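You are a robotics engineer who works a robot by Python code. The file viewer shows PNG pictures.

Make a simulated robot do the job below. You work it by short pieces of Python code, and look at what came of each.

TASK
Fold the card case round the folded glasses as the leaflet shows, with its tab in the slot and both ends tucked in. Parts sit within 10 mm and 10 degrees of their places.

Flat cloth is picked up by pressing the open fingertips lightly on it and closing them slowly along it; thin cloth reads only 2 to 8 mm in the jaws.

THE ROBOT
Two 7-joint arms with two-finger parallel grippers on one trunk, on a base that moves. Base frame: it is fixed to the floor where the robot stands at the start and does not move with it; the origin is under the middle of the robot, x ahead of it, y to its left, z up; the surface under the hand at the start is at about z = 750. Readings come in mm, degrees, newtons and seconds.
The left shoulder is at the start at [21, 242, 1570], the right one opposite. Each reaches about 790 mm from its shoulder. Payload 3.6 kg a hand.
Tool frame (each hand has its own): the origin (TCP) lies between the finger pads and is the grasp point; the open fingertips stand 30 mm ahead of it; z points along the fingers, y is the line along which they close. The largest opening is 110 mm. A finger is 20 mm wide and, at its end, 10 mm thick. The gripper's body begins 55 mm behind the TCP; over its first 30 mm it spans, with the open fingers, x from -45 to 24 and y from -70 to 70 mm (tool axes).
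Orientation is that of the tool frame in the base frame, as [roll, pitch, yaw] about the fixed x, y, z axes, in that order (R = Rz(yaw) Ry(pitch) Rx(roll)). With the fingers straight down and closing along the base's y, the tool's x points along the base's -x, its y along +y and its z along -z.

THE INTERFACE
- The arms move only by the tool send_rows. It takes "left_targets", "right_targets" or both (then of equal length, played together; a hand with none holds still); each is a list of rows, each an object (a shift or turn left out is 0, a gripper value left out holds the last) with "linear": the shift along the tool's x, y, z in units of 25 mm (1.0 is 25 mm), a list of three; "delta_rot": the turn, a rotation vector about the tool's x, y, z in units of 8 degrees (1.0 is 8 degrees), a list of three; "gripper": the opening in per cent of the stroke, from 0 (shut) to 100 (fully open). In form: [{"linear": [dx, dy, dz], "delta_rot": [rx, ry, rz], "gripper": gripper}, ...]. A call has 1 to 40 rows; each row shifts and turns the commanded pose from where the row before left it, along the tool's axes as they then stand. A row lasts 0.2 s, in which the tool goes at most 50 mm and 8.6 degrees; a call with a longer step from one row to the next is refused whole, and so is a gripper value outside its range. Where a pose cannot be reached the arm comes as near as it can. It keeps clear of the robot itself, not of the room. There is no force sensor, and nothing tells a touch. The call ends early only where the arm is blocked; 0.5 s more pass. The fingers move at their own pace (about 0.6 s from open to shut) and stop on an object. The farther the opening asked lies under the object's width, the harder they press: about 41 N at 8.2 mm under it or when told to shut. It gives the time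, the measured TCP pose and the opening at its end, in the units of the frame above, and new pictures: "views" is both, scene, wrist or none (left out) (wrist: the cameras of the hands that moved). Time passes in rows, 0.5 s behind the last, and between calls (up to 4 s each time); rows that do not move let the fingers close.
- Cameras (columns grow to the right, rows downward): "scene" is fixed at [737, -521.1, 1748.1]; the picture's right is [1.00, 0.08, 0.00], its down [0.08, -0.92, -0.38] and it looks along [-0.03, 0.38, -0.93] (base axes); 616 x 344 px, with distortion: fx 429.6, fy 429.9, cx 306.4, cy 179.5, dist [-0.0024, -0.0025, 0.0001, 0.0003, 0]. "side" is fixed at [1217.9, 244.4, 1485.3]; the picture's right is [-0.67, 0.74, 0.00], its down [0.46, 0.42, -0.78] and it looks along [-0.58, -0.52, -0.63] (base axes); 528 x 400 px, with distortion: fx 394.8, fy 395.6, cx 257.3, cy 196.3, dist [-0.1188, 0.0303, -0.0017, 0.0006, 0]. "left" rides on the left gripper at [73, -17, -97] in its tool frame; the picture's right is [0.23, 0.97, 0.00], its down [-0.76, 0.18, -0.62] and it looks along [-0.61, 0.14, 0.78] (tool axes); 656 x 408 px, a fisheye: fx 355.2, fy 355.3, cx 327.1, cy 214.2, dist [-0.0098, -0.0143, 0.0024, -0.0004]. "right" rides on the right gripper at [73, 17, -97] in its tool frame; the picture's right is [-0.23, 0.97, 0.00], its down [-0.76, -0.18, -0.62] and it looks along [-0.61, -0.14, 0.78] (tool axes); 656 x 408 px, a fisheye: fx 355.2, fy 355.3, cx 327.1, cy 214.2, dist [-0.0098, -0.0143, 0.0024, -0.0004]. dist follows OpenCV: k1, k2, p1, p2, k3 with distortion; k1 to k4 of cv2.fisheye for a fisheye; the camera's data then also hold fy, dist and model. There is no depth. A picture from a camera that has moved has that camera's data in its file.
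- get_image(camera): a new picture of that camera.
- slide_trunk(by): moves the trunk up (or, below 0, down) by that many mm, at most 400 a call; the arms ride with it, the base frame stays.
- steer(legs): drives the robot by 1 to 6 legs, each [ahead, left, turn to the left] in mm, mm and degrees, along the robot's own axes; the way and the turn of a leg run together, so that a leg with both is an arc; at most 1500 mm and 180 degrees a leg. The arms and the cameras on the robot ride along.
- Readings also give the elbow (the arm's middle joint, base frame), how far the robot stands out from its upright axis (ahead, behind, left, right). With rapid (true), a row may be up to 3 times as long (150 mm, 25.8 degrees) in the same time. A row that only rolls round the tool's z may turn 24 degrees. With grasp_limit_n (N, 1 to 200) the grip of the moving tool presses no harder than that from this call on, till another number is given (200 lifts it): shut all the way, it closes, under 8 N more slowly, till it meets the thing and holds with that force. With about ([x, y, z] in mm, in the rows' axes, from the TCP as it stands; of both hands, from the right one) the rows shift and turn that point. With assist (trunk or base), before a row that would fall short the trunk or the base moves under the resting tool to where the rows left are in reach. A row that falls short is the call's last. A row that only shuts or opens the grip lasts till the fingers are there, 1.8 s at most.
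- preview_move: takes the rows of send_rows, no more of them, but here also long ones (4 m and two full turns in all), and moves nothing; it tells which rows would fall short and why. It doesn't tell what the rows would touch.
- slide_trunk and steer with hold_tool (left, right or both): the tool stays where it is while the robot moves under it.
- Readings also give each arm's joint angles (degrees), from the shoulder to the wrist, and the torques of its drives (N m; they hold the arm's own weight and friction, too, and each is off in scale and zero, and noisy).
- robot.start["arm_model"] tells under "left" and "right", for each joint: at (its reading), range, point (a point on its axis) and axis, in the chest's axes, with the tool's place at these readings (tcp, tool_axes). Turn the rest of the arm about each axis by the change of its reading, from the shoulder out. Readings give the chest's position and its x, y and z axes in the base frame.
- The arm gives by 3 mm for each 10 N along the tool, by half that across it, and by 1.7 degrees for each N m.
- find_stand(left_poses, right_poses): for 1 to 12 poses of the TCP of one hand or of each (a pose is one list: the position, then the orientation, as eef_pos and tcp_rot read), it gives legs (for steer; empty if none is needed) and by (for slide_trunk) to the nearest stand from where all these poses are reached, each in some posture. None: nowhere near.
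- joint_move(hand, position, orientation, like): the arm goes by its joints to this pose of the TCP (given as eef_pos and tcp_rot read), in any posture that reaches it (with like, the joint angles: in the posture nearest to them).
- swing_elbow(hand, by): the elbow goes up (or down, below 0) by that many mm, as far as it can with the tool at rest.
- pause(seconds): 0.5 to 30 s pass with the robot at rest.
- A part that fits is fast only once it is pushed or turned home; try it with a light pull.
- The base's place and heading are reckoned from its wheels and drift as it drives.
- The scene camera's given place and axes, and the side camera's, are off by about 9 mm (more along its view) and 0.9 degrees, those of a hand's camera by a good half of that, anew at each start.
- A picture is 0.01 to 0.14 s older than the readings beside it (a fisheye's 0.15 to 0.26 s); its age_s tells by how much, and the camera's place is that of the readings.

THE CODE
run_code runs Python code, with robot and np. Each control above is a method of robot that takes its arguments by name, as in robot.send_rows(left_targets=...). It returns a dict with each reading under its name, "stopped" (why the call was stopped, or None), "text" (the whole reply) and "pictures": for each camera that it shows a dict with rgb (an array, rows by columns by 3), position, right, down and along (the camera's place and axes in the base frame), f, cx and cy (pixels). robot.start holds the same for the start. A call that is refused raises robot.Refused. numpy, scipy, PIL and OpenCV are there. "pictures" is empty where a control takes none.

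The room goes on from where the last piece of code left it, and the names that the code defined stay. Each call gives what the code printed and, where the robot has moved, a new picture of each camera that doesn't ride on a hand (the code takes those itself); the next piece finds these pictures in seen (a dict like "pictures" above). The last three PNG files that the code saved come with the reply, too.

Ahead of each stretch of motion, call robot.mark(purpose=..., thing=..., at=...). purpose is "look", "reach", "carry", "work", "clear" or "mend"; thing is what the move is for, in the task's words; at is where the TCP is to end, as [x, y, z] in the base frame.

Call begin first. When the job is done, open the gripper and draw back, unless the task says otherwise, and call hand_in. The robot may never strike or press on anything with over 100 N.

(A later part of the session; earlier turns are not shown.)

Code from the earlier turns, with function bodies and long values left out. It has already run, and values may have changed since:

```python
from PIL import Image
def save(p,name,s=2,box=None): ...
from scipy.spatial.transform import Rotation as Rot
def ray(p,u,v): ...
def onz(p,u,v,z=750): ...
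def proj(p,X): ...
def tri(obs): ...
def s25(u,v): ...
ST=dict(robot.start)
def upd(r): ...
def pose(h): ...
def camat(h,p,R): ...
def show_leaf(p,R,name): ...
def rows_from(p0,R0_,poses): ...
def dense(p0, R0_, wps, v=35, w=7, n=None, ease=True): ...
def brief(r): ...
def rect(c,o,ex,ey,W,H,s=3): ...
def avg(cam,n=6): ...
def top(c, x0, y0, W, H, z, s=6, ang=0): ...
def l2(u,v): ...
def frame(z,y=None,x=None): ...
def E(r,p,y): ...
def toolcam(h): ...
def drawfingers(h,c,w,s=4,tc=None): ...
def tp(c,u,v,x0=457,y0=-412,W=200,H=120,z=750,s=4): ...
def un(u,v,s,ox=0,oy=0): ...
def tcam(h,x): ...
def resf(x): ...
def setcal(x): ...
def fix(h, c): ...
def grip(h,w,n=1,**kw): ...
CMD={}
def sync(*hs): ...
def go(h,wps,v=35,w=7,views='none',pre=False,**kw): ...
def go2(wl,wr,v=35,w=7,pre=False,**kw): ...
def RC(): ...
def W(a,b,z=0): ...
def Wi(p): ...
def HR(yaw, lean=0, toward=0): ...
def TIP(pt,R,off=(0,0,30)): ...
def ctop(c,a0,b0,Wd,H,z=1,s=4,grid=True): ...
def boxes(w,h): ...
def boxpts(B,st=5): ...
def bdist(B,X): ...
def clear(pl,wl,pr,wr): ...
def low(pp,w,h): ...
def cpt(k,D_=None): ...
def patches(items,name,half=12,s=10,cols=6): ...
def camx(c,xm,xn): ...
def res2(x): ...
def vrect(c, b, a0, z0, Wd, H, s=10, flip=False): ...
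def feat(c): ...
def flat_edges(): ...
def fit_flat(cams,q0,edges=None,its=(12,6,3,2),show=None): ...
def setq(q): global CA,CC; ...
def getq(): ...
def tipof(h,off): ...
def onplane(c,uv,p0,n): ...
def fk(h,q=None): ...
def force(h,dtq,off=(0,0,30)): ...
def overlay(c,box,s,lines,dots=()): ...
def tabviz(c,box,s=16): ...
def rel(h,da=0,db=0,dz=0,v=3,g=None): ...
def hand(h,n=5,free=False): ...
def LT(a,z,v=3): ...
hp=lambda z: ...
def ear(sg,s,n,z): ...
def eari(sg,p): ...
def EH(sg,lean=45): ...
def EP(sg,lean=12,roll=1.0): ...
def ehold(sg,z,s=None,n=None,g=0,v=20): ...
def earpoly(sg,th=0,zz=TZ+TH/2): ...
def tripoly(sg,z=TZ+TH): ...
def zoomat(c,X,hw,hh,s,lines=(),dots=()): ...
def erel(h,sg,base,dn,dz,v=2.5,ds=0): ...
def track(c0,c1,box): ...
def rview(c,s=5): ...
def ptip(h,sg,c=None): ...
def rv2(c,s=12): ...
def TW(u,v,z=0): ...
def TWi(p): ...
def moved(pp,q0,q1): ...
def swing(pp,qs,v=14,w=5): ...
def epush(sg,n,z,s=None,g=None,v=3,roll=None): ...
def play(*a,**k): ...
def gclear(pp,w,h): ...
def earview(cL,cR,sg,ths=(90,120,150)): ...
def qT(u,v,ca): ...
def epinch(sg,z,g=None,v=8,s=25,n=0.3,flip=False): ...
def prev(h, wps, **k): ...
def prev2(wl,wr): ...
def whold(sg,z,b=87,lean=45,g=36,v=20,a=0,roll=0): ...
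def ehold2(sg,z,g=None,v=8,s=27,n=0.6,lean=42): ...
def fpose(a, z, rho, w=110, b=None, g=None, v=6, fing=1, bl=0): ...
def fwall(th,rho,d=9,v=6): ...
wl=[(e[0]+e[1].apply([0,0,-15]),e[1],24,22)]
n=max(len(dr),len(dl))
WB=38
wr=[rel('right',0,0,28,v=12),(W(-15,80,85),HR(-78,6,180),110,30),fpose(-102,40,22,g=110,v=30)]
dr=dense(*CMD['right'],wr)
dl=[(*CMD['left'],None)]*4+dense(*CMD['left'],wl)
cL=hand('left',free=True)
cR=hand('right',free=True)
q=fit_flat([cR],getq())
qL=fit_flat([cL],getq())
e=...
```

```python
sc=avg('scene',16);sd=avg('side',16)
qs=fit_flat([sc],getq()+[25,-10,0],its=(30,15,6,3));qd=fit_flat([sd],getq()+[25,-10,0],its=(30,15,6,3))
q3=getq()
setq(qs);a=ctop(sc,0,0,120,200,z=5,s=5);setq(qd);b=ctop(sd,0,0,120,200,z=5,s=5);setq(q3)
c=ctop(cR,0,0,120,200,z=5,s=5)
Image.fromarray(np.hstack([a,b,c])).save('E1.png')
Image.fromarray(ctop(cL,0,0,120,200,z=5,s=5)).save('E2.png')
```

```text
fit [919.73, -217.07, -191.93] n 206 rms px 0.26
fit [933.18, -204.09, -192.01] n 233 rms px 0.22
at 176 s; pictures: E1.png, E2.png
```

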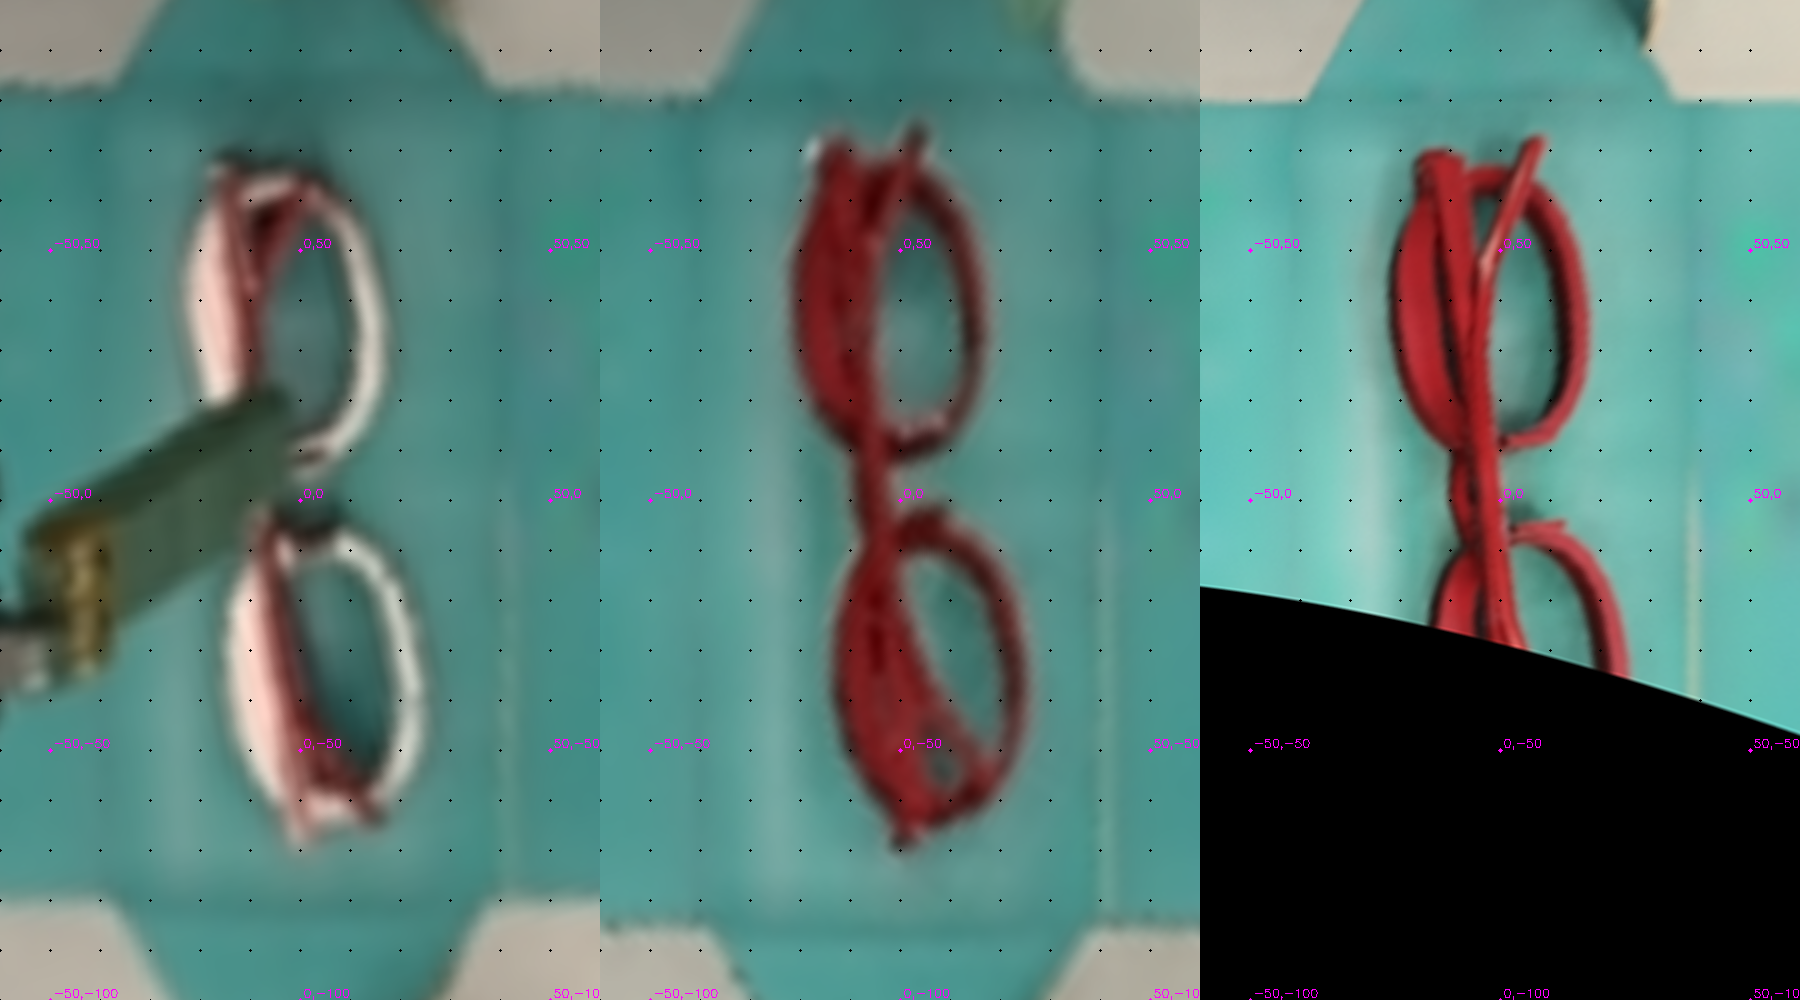

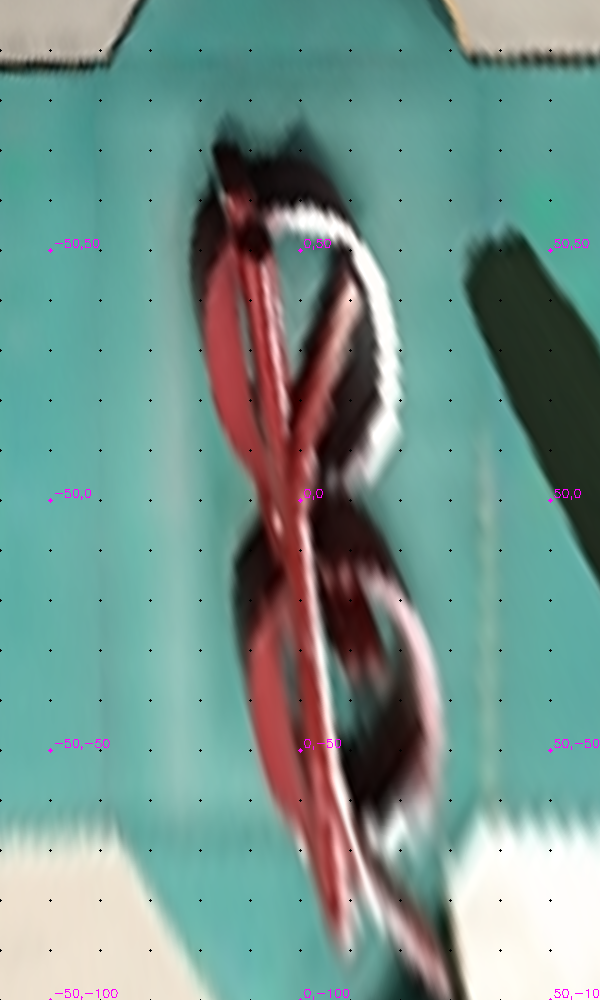

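```python
tqL=np.array(ST['left_joint torques'])
robot.mark(purpose='reach',thing='ear, to hold the card down',at=ehold2(1,2)[0].round().tolist())
wl=[ehold2(1,12,None,12,n=-.5),ehold2(1,2.7,None,5,n=-.5)]
r=go('left',wl)
grip('left',0)
robot.mark(purpose='mend',thing='glasses, to straighten them on the base',at=fpose(-19,4,10)[0].round().tolist())
dl=dense(*CMD['left'],[ehold2(1,-5,None,2.5,n=-.5)])
dr=dense(*CMD['right'],[fpose(-36,24,10,v=25),fpose(-28,5,10,v=8)])
print(clear(ehold2(1,2)[:2],0,fpose(-28,5,10)[:2],110).min(),clear(ehold2(1,2)[:2],0,fpose(-17,5,10)[:2],110).min())
r=play(dl,dr)
cL=hand('left');cR=hand('right',free=True)
q=fit_flat([cR],getq());print(q-getq());setq(q)
print(force('left',np.array(ST['left_joint torques'])-tqL),eari(1,tipof('left',(10,0,30))),Wi(cR['tp'][0]+cR['tp'][1].apply([0,55,30])))
save(cL,'L.png',2);Image.fromarray(ctop(cR,-10,30,120,140,z=6,s=6)).save('E1.png')
```

```text
t177.5 left [ 848.5 -321.5  780.3] [180.0, 41.9, -73.8] g 24.0 err [-0.2 -0.6 -1.4] [-0.1 -0.   0.3] 
    q [19.1, 25.7, -53.0, 109.6, 45.0, -62.3, 11.6] tq [7.9, 0.4, 3.11, 6.48, 0.27, 0.46, -0.1]
t 178.1 stopped None
 left [848.2, -322.8, 780.4] [-180.0, 42.3, -73.7] g0.3 q[19.0, 25.8, -52.9, 109.7, 44.9, -62.0, 11.5]
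 right [940.1, -245.5, 836.6] [-158.1, 0.0, 76.5] g109.6 q[18.1, 21.8, -59.5, 131.4, 52.1, -135.9, 23.0]
20.0 21.0
t180.1 left [ 848.3 -322.7  780.1] [179.8, 42.5, -73.9] g 0.3 err [-0.4 -1.8  6.1] [0.4 0.3 0.3] 
    q [19.0, 25.8, -52.9, 109.5, 44.8, -61.6, 11.2] tq [3.64, 1.88, -0.17, -0.38, -0.04, -0.94, -0.08]
t180.1 right [ 858.8 -223.2  793.3] [-169.7, 0.0, 76.1] g 109.6 err [ 0.4  0.7 -0.8] [0.1 0.3 0.2] 
    q [28.2, 17.4, -51.3, 108.0, 63.3, -125.0, 8.5] tq [9.51, 0.0, 3.44, 5.02, -0.23, 0.04, -0.2]
fit [887.26, -192.6, -193.61] n 101 rms px 0.49
[-0.7 -0.4  0.5]
[-4.9  9.8 24.3] [26.5  0.6  1.2] [-28.6  37.5   5. ]
at 180 s; pictures: scene, side, L.png, E1.png
```

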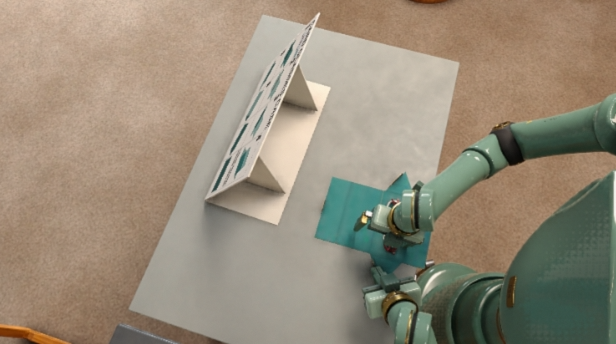

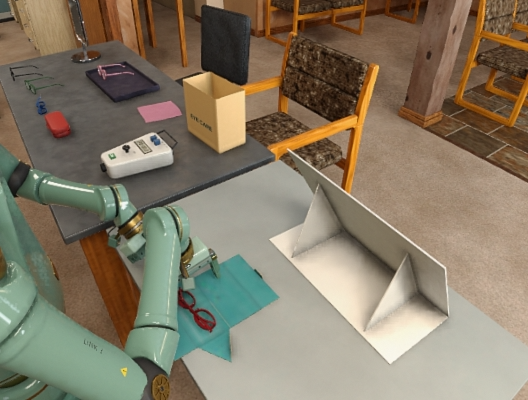

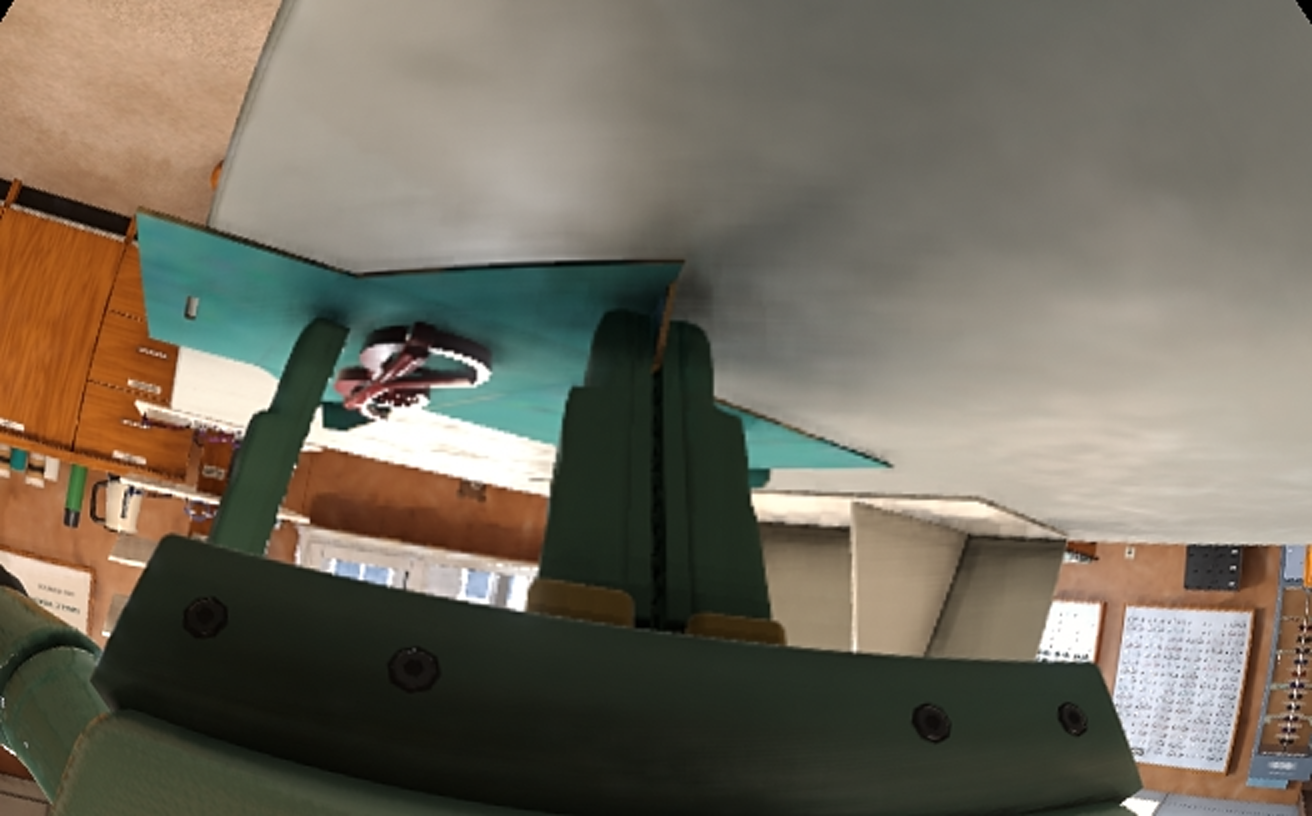

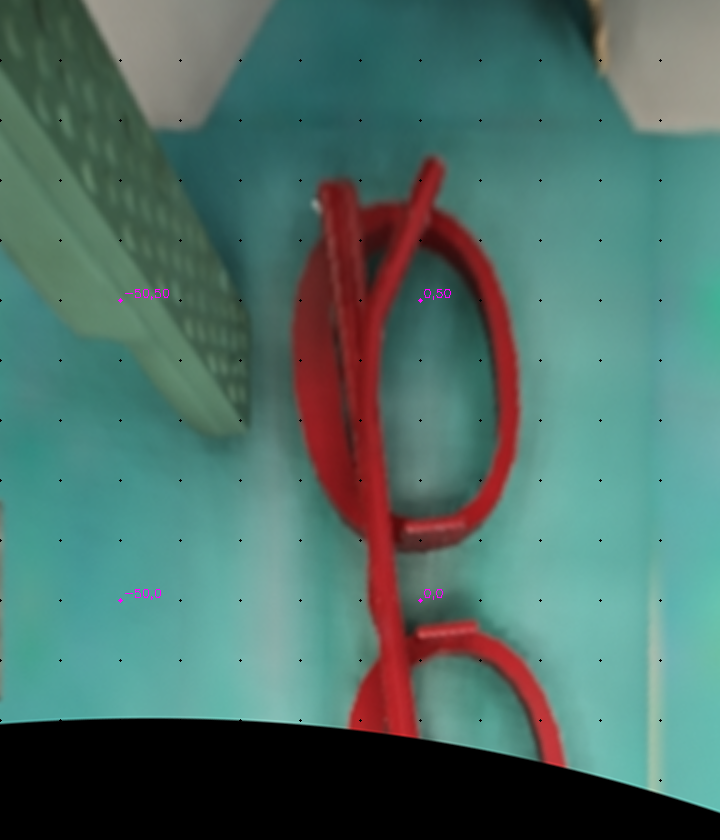

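```python
r=go('right',[fpose(-22,4.5,10,v=4),fpose(-16.5,4.5,10,v=1.8)])
cL=hand('left');cR=hand('right',free=True);sd=avg('side',12);sc=avg('scene',12)
def gview(name='E1.png'):
    q3=getq();ims=[]
    for c,o in((sc,[32,-25,2]),(sd,[45,-12,2])):
        setq(fit_flat([c],q3+o,its=(10,6,3)));ims.append(ctop(c,0,0,100,180,z=5,s=5))
    setq(q3);ims.append(ctop(cR,0,0,100,180,z=5,s=5));Image.fromarray(np.hstack(ims)).save(name)
gview()
```

```text
t181.5 right [ 848.3 -221.   794. ] [-169.7, 0.0, 76.5] g 109.6 err [1.5 0.9 0.4] [0.1 0.3 0.1] 
    q [29.7, 17.0, -51.0, 105.8, 63.5, -123.8, 6.5] tq [10.08, -0.84, 3.65, 4.69, -0.14, -0.02, -0.19]
fit [919.94, -216.29, -191.6] n 192 rms px 0.26
fit [932.62, -203.4, -191.75] n 140 rms px 0.24
at 182 s; pictures: scene, side, E1.png
```

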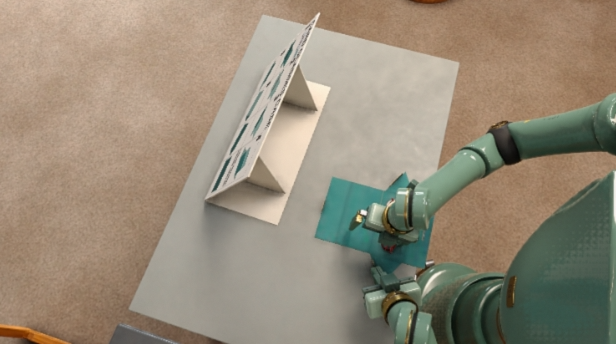

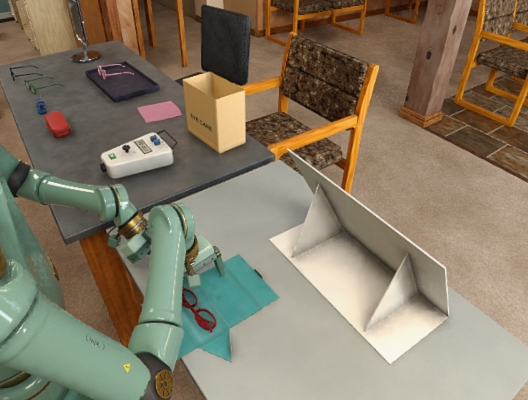

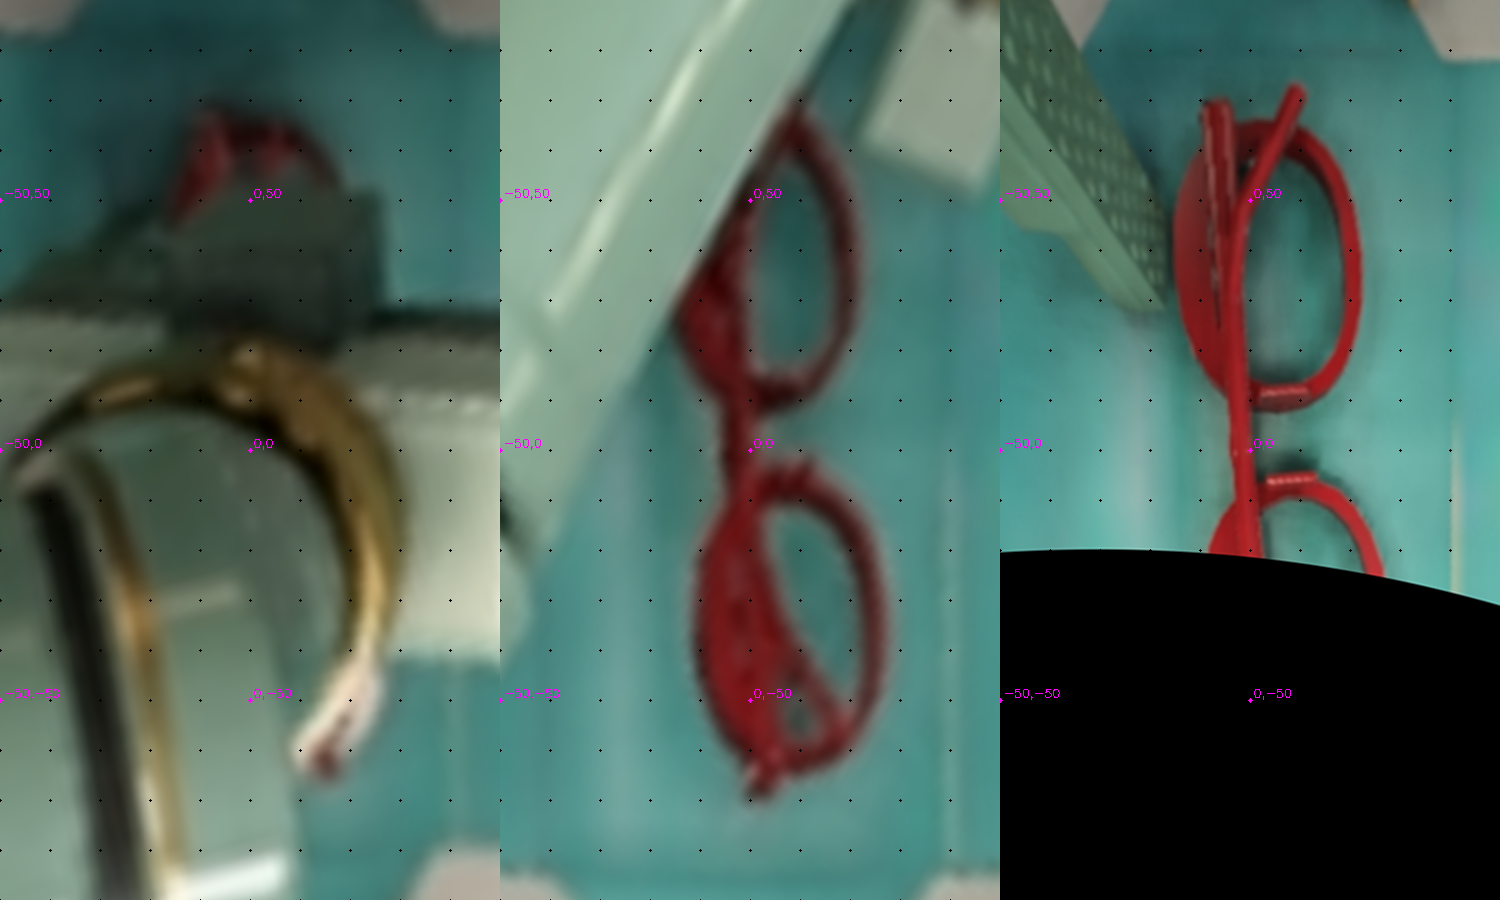

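```python
robot.mark(purpose='mend',thing='glasses, to straighten them on the base',at=fpose(19.5,4.5,-3,b=-36,fing=-1)[0].round().tolist())
r=go('right',[fpose(-30,8,8,b=34,v=10),fpose(38,8,-3,b=-36,fing=-1,v=25),fpose(29,4.5,-3,b=-36,fing=-1,v=6),fpose(20.5,4.5,-3,b=-36,fing=-1,v=2.2)])
cL=hand('left');cR=hand('right',free=True);sd=avg('side',12);sc=avg('scene',12)
print(Wi(cR['tp'][0]+cR['tp'][1].apply([0,-55,30])));print(fit_flat([cR],getq())-getq())
gview()
```

```text
t184.2 right [ 929.5 -165.6  787.3] [177.0, 0.0, 76.5] g 109.6 err [ 1.8 -0.3 -0. ] [0.  0.  0.1] 
    q [23.5, 29.2, -46.1, 115.0, 83.3, -132.1, 11.4] tq [8.1, 2.51, 3.53, 4.7, -0.01, 0.0, -0.14]
[ 19.3 -35.9   4.9]
fit [889.5, -192.08, -193.92] n 102 rms px 0.54
[ 2.2  0.5 -0.3]
fit [919.93, -216.05, -191.59] n 184 rms px 0.27
fit [932.78, -203.49, -191.81] n 157 rms px 0.27
at 184 s; pictures: scene, side, E1.png
```

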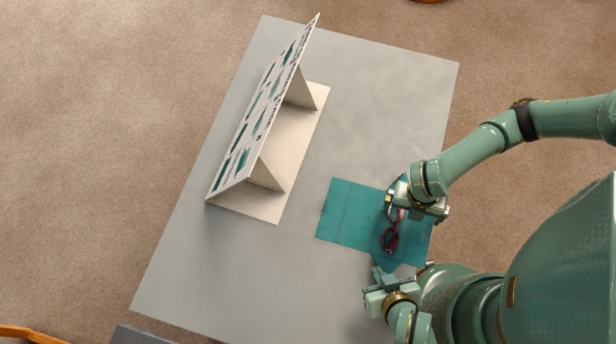

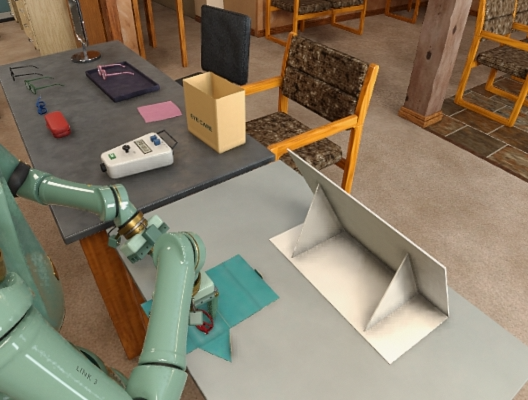

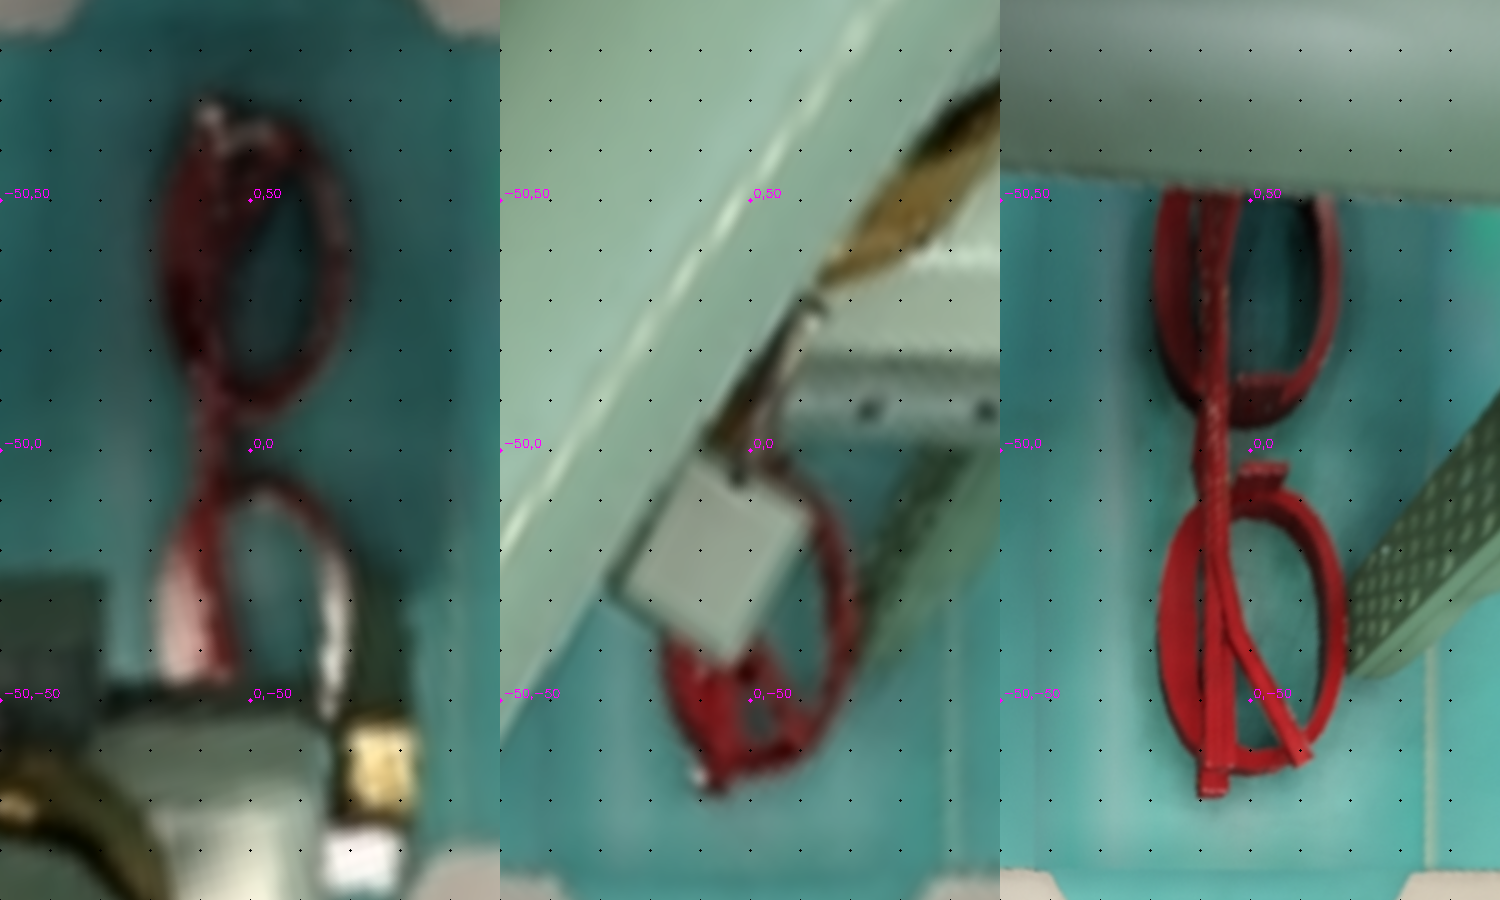

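```python
setq(np.array([888.0,-192.3,-193.8]))
GL=np.array([W(a,b,z) for a,b,z in[(8,68,16),(-7,68,12),(-6,0,20),(-6,-40,18),(-6,40,18),(10,-62,18),(20,36,9),(20,-36,9),(-18,36,9),(-18,-36,9),(5,10,16),(5,-7,16)]])
wr=[fpose(25,16,-3,b=-35,fing=-1,v=7),fpose(-93,20,8,b=-10,v=22),fpose(-98,10,20,v=22),fpose(-93,-7,22,v=7)]
d=dense(*CMD['right'],wr)
print([gclear(x[:2],110,'right') for x in d],[round(Wi(x[0]+x[1].apply([0,55,30]))[2]) for x in d])
robot.mark(purpose='reach',thing='front wall, finger under its edge',at=wr[-1][0].round().tolist())
r=go('right',wr)
cL=hand('left');cR=hand('right',free=True)
print(Wi(cR['tp'][0]+cR['tp'][1].apply([0,55,30])));q=fit_flat([cR],getq());print(q-getq())
save(cL,'L.png',2);save(cR,'R.png',2)
```

```text
[2.0, 6.0, 13.0, 21.0, 24.0, 28.0, 31.0, 27.0, 23.0, 22.0] [13, 19, 21, 20, 17, 13, 9, 2, -4, -7]
t186.5 right [ 930.9 -241.7  791. ] [-157.8, -0.1, 76.6] g 109.6 err [ 0.3  0.2 -0.4] [0.1 0.2 0.4] 
    q [18.7, 24.5, -62.6, 123.4, 41.6, -119.2, 15.5] tq [6.38, 0.54, 2.71, 5.49, -0.26, -0.06, -0.18]
[-93.3  37.9  -7. ]
fit [887.96, -190.83, -193.6] n 79 rms px 0.49
[-0.   1.5  0.2]
at 187 s; pictures: scene, side, L.png, R.png
```

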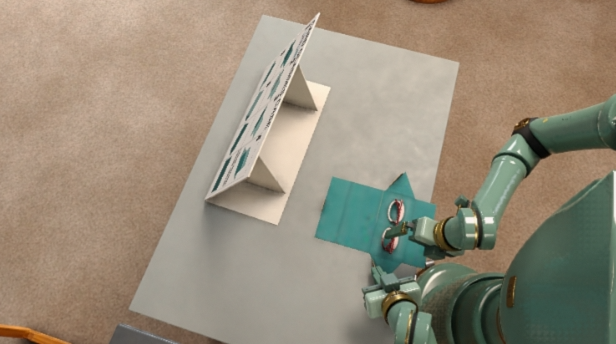

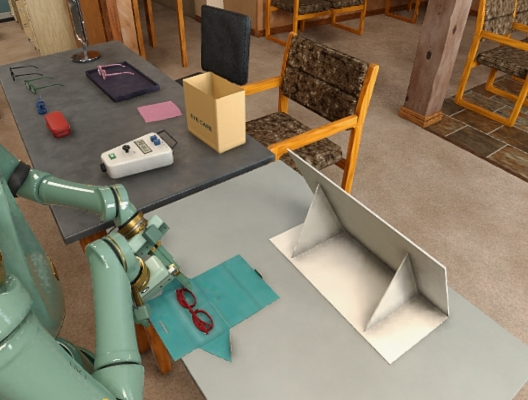

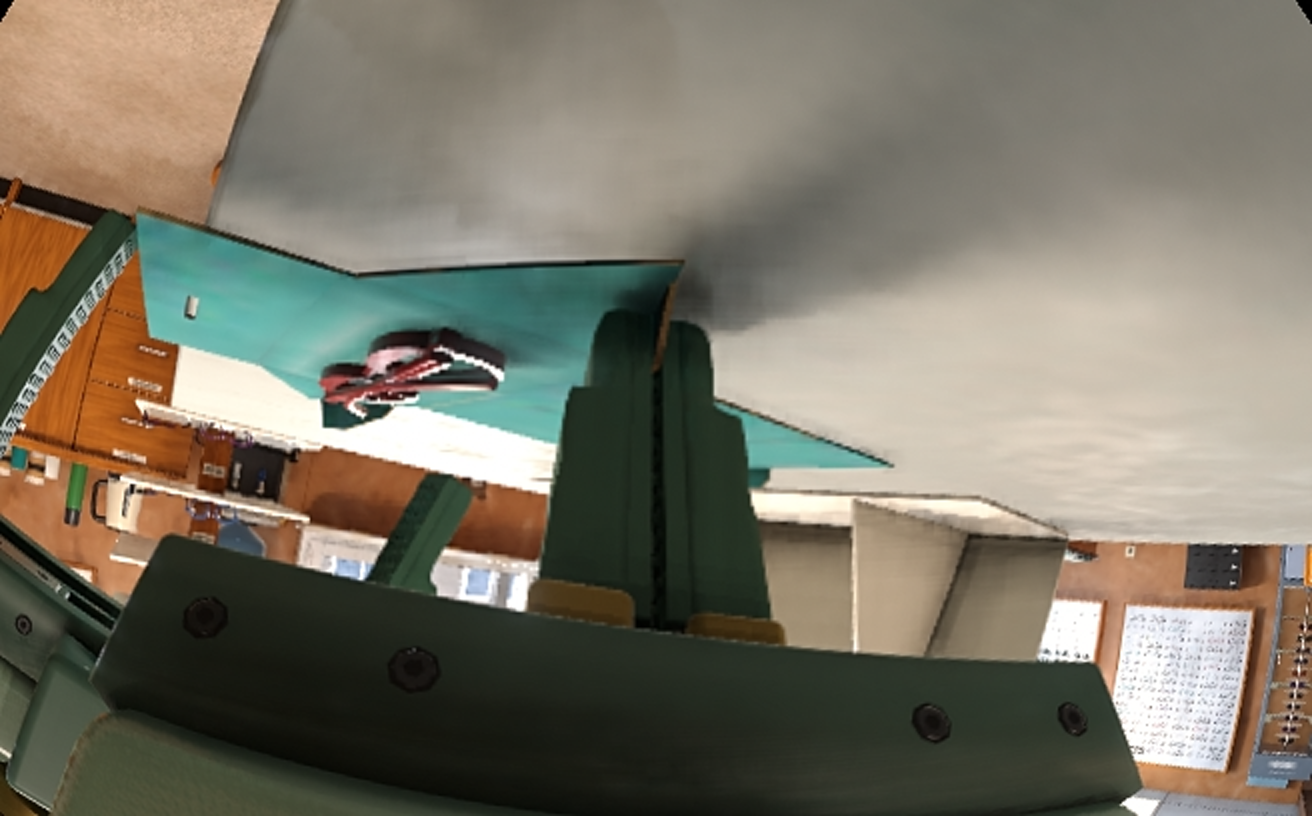

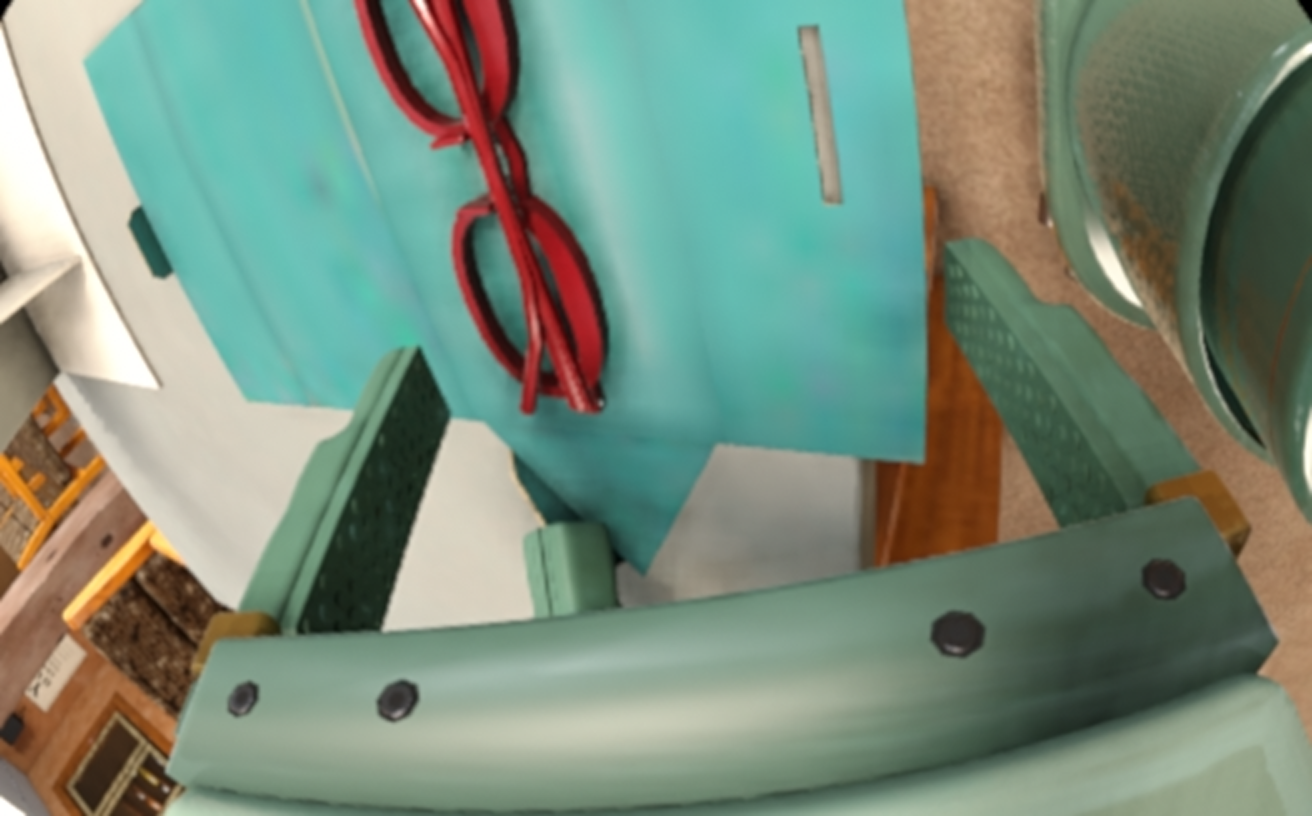

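```python
tqR=np.array(ST['right_joint torques'])
robot.mark(purpose='work',thing='front (slotted) wall of the card case',at=fwall(140,5)[0].round().tolist())
r=go('right',[fwall(0,22,v=4)]+[fwall(t,22,v=5) for t in(8,16,26,38,50)])
cL=hand('left');cR=hand('right')
def chain(tf,tb=0,tl=0,tt=90):
    r=np.radians;F=np.array([-40.5,1.25]);B=np.array([40.5,1.25]);u=lambda x:np.array([np.cos(r(x)),np.sin(r(x))])
    A=B+82.5*u(tb);Eg=A+50.3*u(tb+tl);return dict(top=F+49.5*u(180-tf),F=F,B=B,A=A,E=Eg,T=Eg+9.5*u(tb+tl+tt),s0=F+30.8*u(180-tf),s1=F+34.8*u(180-tf))
def wires(tf,tb=0,tl=0,col=(255,255,0),far=True):
    c=chain(tf,tb,tl);w=lambda k,b:W(c[k][0],b,c[k][1]);L=[]
    L.append([w(k,81.7) for k in('top','F','B','A','E')])
    if far:
        L.append([w(k,-81.7) for k in('top','F','B','A','E')])
        for k in('top','A','E'):L.append([w(k,81.7),w(k,-81.7)])
    L.append([w('s0',17.5),w('s1',17.5),w('s1',-17.5),w('s0',-17.5),w('s0',17.5)]);L.append([w('E',15),w('T',13),w('T',-13),w('E',-15)])
    return [(x,col) for x in L]
def lview(c,lines=(),box=(40,70,340,320),s=4): return np.ascontiguousarray(overlay(c,np.array(box),s,lines)[::-1,::-1])
Image.fromarray(lview(cL,wires(50,far=False))).save('L.png');save(cR,'R.png',2)
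print(Wi(cR['tp'][0]+cR['tp'][1].apply([0,55,30])),Wi(CMD['right'][0]+CMD['right'][1].apply([0,55,30])),force('right',np.array(ST['right_joint torques'])-tqR))
```

```text
t189.2 right [ 908.1 -236.3  829. ] [-158.1, 0.1, 76.4] g 110.1 err [ 0.4 -0.  -0.1] [-0.1 -0.1  0.2] 
    q [20.4, 20.9, -56.1, 125.9, 51.0, -129.9, 16.3] tq [7.83, 0.02, 3.12, 5.04, -0.82, -0.28, -0.16]
[-70.7  38.3  31. ] [-69.4  38.   30.6] [-3.4  0.1  0.5]
at 189 s; pictures: scene, side, L.png, R.png
```

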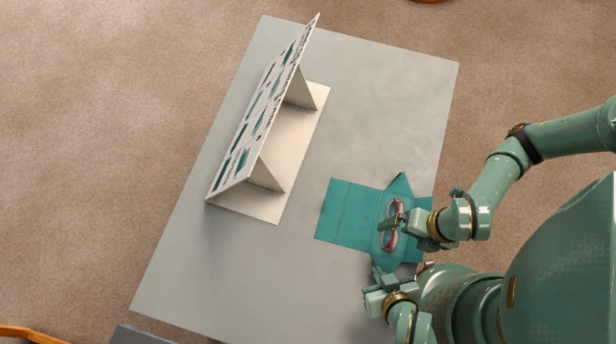

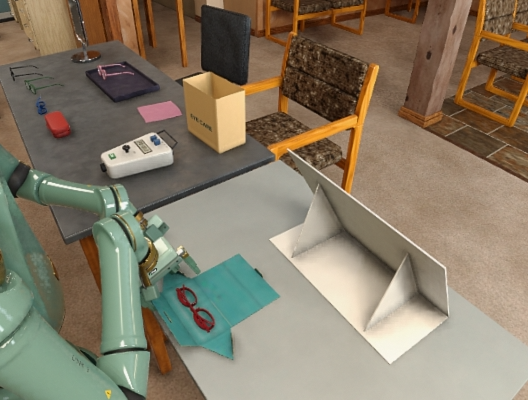

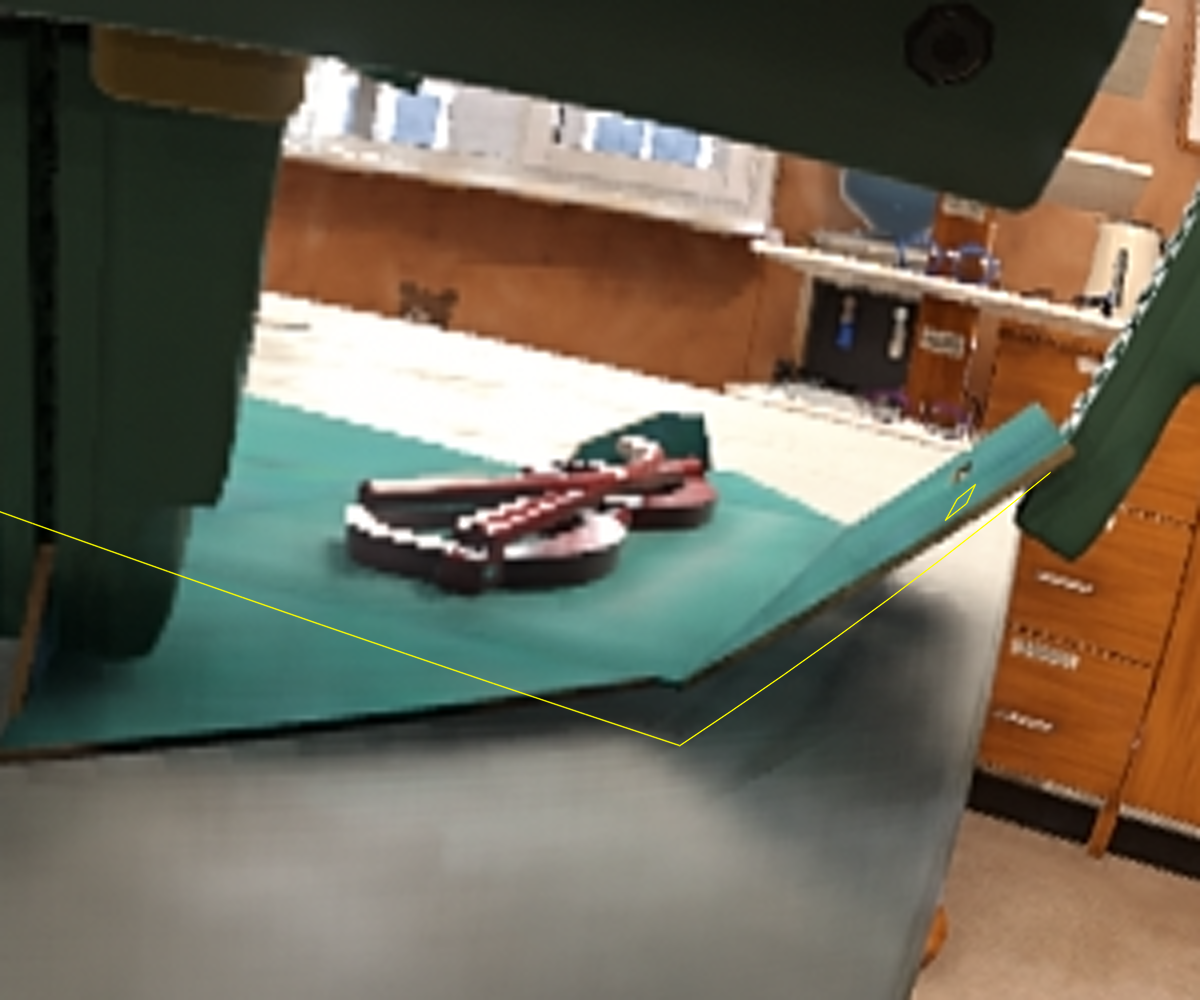

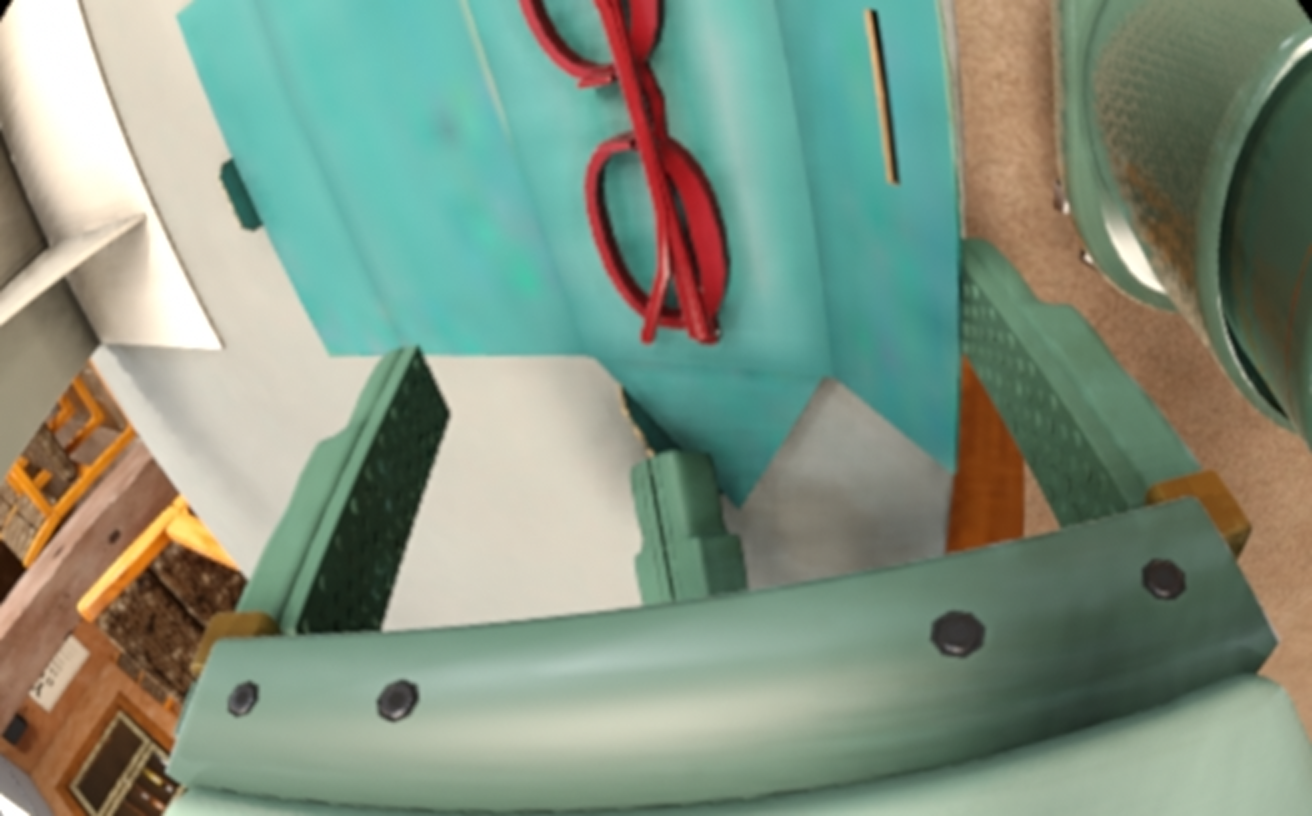

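```python
r=go('right',[fpose(-67,31,12,v=4),fpose(-56,33,4,v=5),fpose(-41,36,3,v=6),fwall(105,3,d=10.5)],w=4)
cL=hand('left');cR=hand('right')
Image.fromarray(lview(cL,wires(105,far=False))).save('L.png');save(cR,'R.png',2)
print(Wi(cR['tp'][0]+cR['tp'][1].apply([0,55,30])),Wi(CMD['right'][0]+CMD['right'][1].apply([0,55,30])),force('right',np.array(ST['right_joint torques'])-tqR))
```

```text
t192.2 right [ 857.9 -223.2  820.2] [-177.0, -0.3, 76.2] g 110.1 err [ 0.7  0.7 -1.7] [ 0.3 -0.1 -0. ] 
    q [29.2, 12.5, -44.2, 107.1, 80.7, -144.4, 17.1] tq [11.02, -1.23, 3.41, 4.44, -0.47, -0.16, -0.21]
[-32.1  37.4  38.7] [-30.9  38.   39.1] [-3.4 -1.2 -0.1]
at 192 s; pictures: scene, side, L.png, R.png
```

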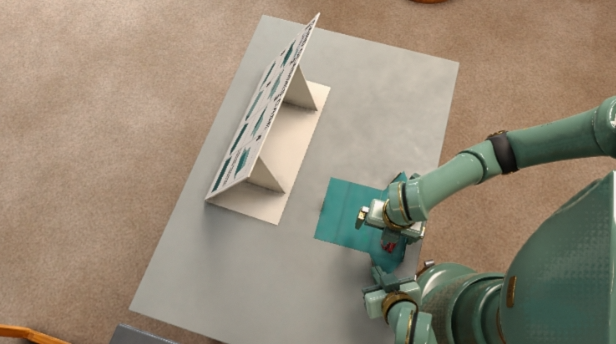

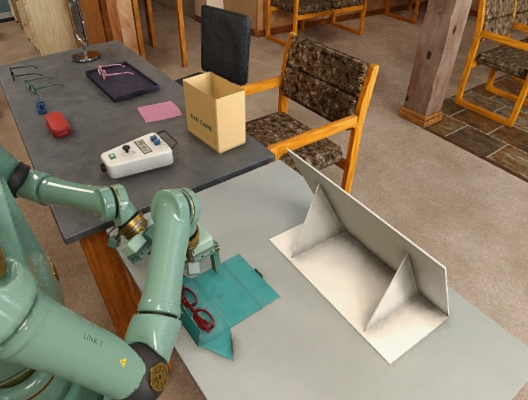

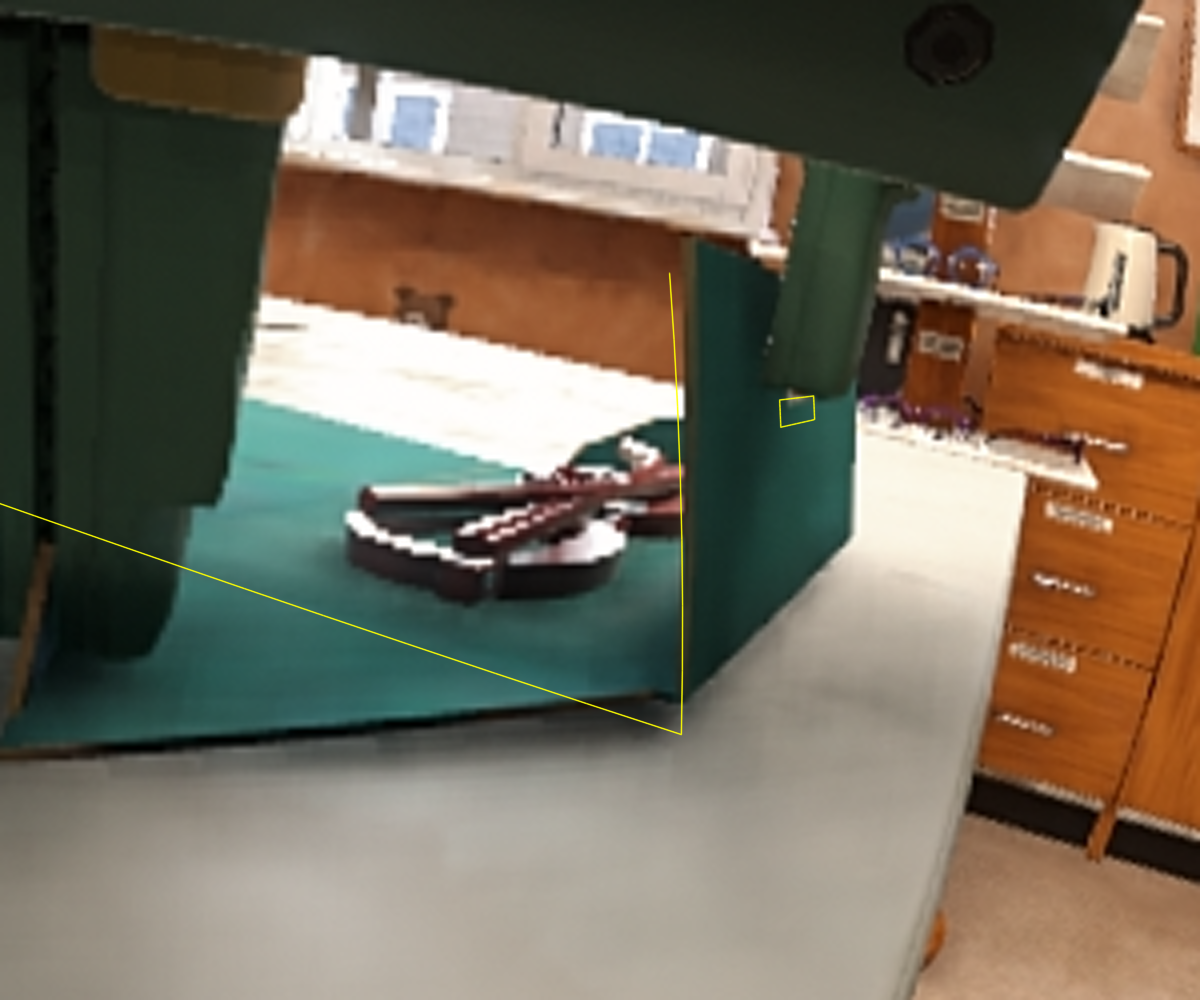

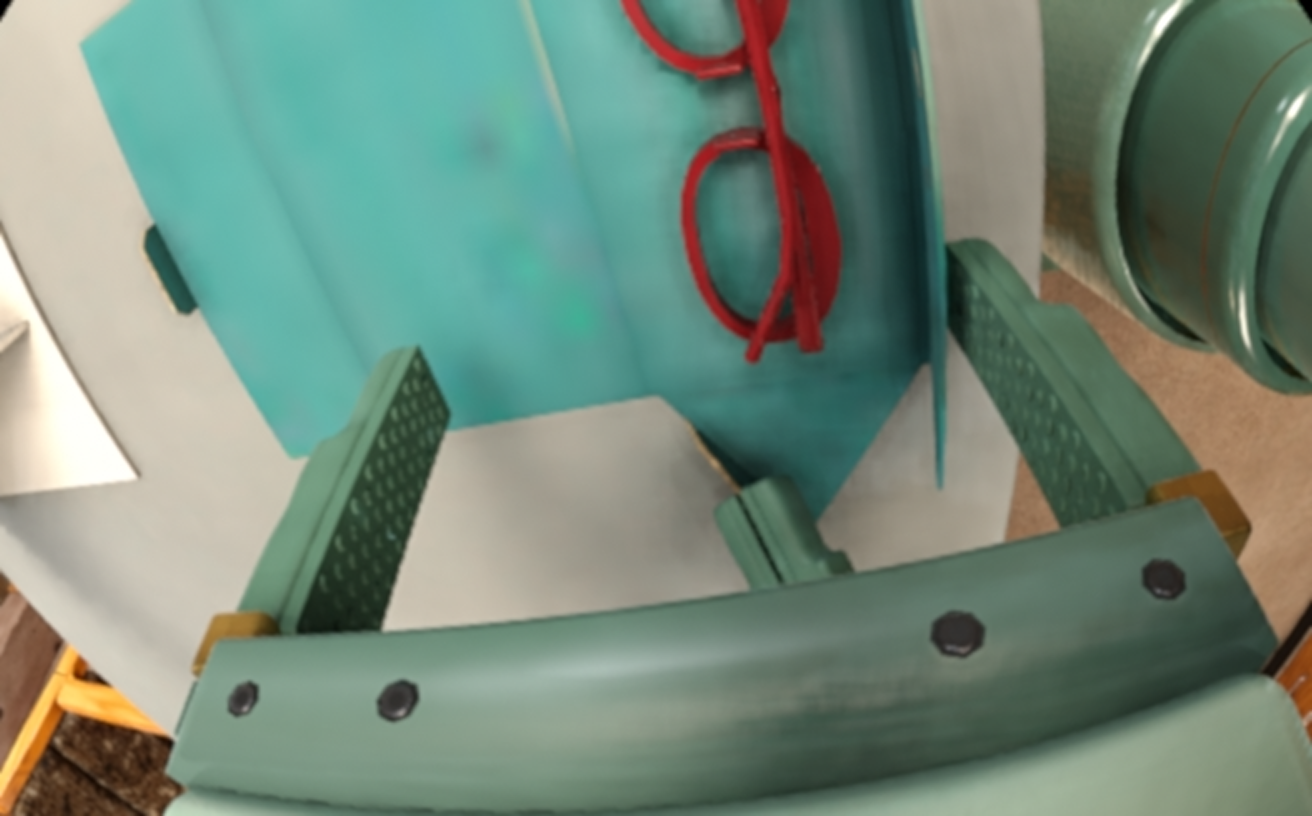

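```python
def onb(c,u,v,b):
    o,d=ray(c,u,v);o=Wi(o);d=RC().inv().apply(d);return o+d*(b-o[1])/d[1]
def lpx(x,y,box=(40,70,340,320),s=4): return box[2]-(x+.5)/s-.5,box[3]-(y+.5)/s-.5
for nm,xy,bs in(('far tip',(625,438),(-62,-50)),('top line',(600,468),(-10,0,10)),('top line2',(540,480),(15,30)),('near tip',(368,487),(67,)),('wall top',(688,236),(81.7,)),('hinge',(684,702),(81.7,)),('brow',(615,525),(38,))):
    for b in bs: print(nm,onb(cL,*lpx(*xy),b))
print(Wi(cL['position']))
```

```text
far tip [ 13.4 -62.   15. ]
far tip [ 10.1 -50.   16.3]
top line [  2.4 -10.   14.5]
top line [-0.5  0.  15.9]
top line [-3.4 10.  17.2]
top line2 [ 4.7 15.  13.6]
top line2 [-0.3 30.  15.9]
near tip [10.3 67.  15. ]
wall top [-29.1  81.7  53.3]
hinge [-39.9  81.7   4.8]
brow [-15.5  38.   13.8]
[-67.6 231.6  47.2]
at 192 s; pictures: none, as the robot has not moved
```

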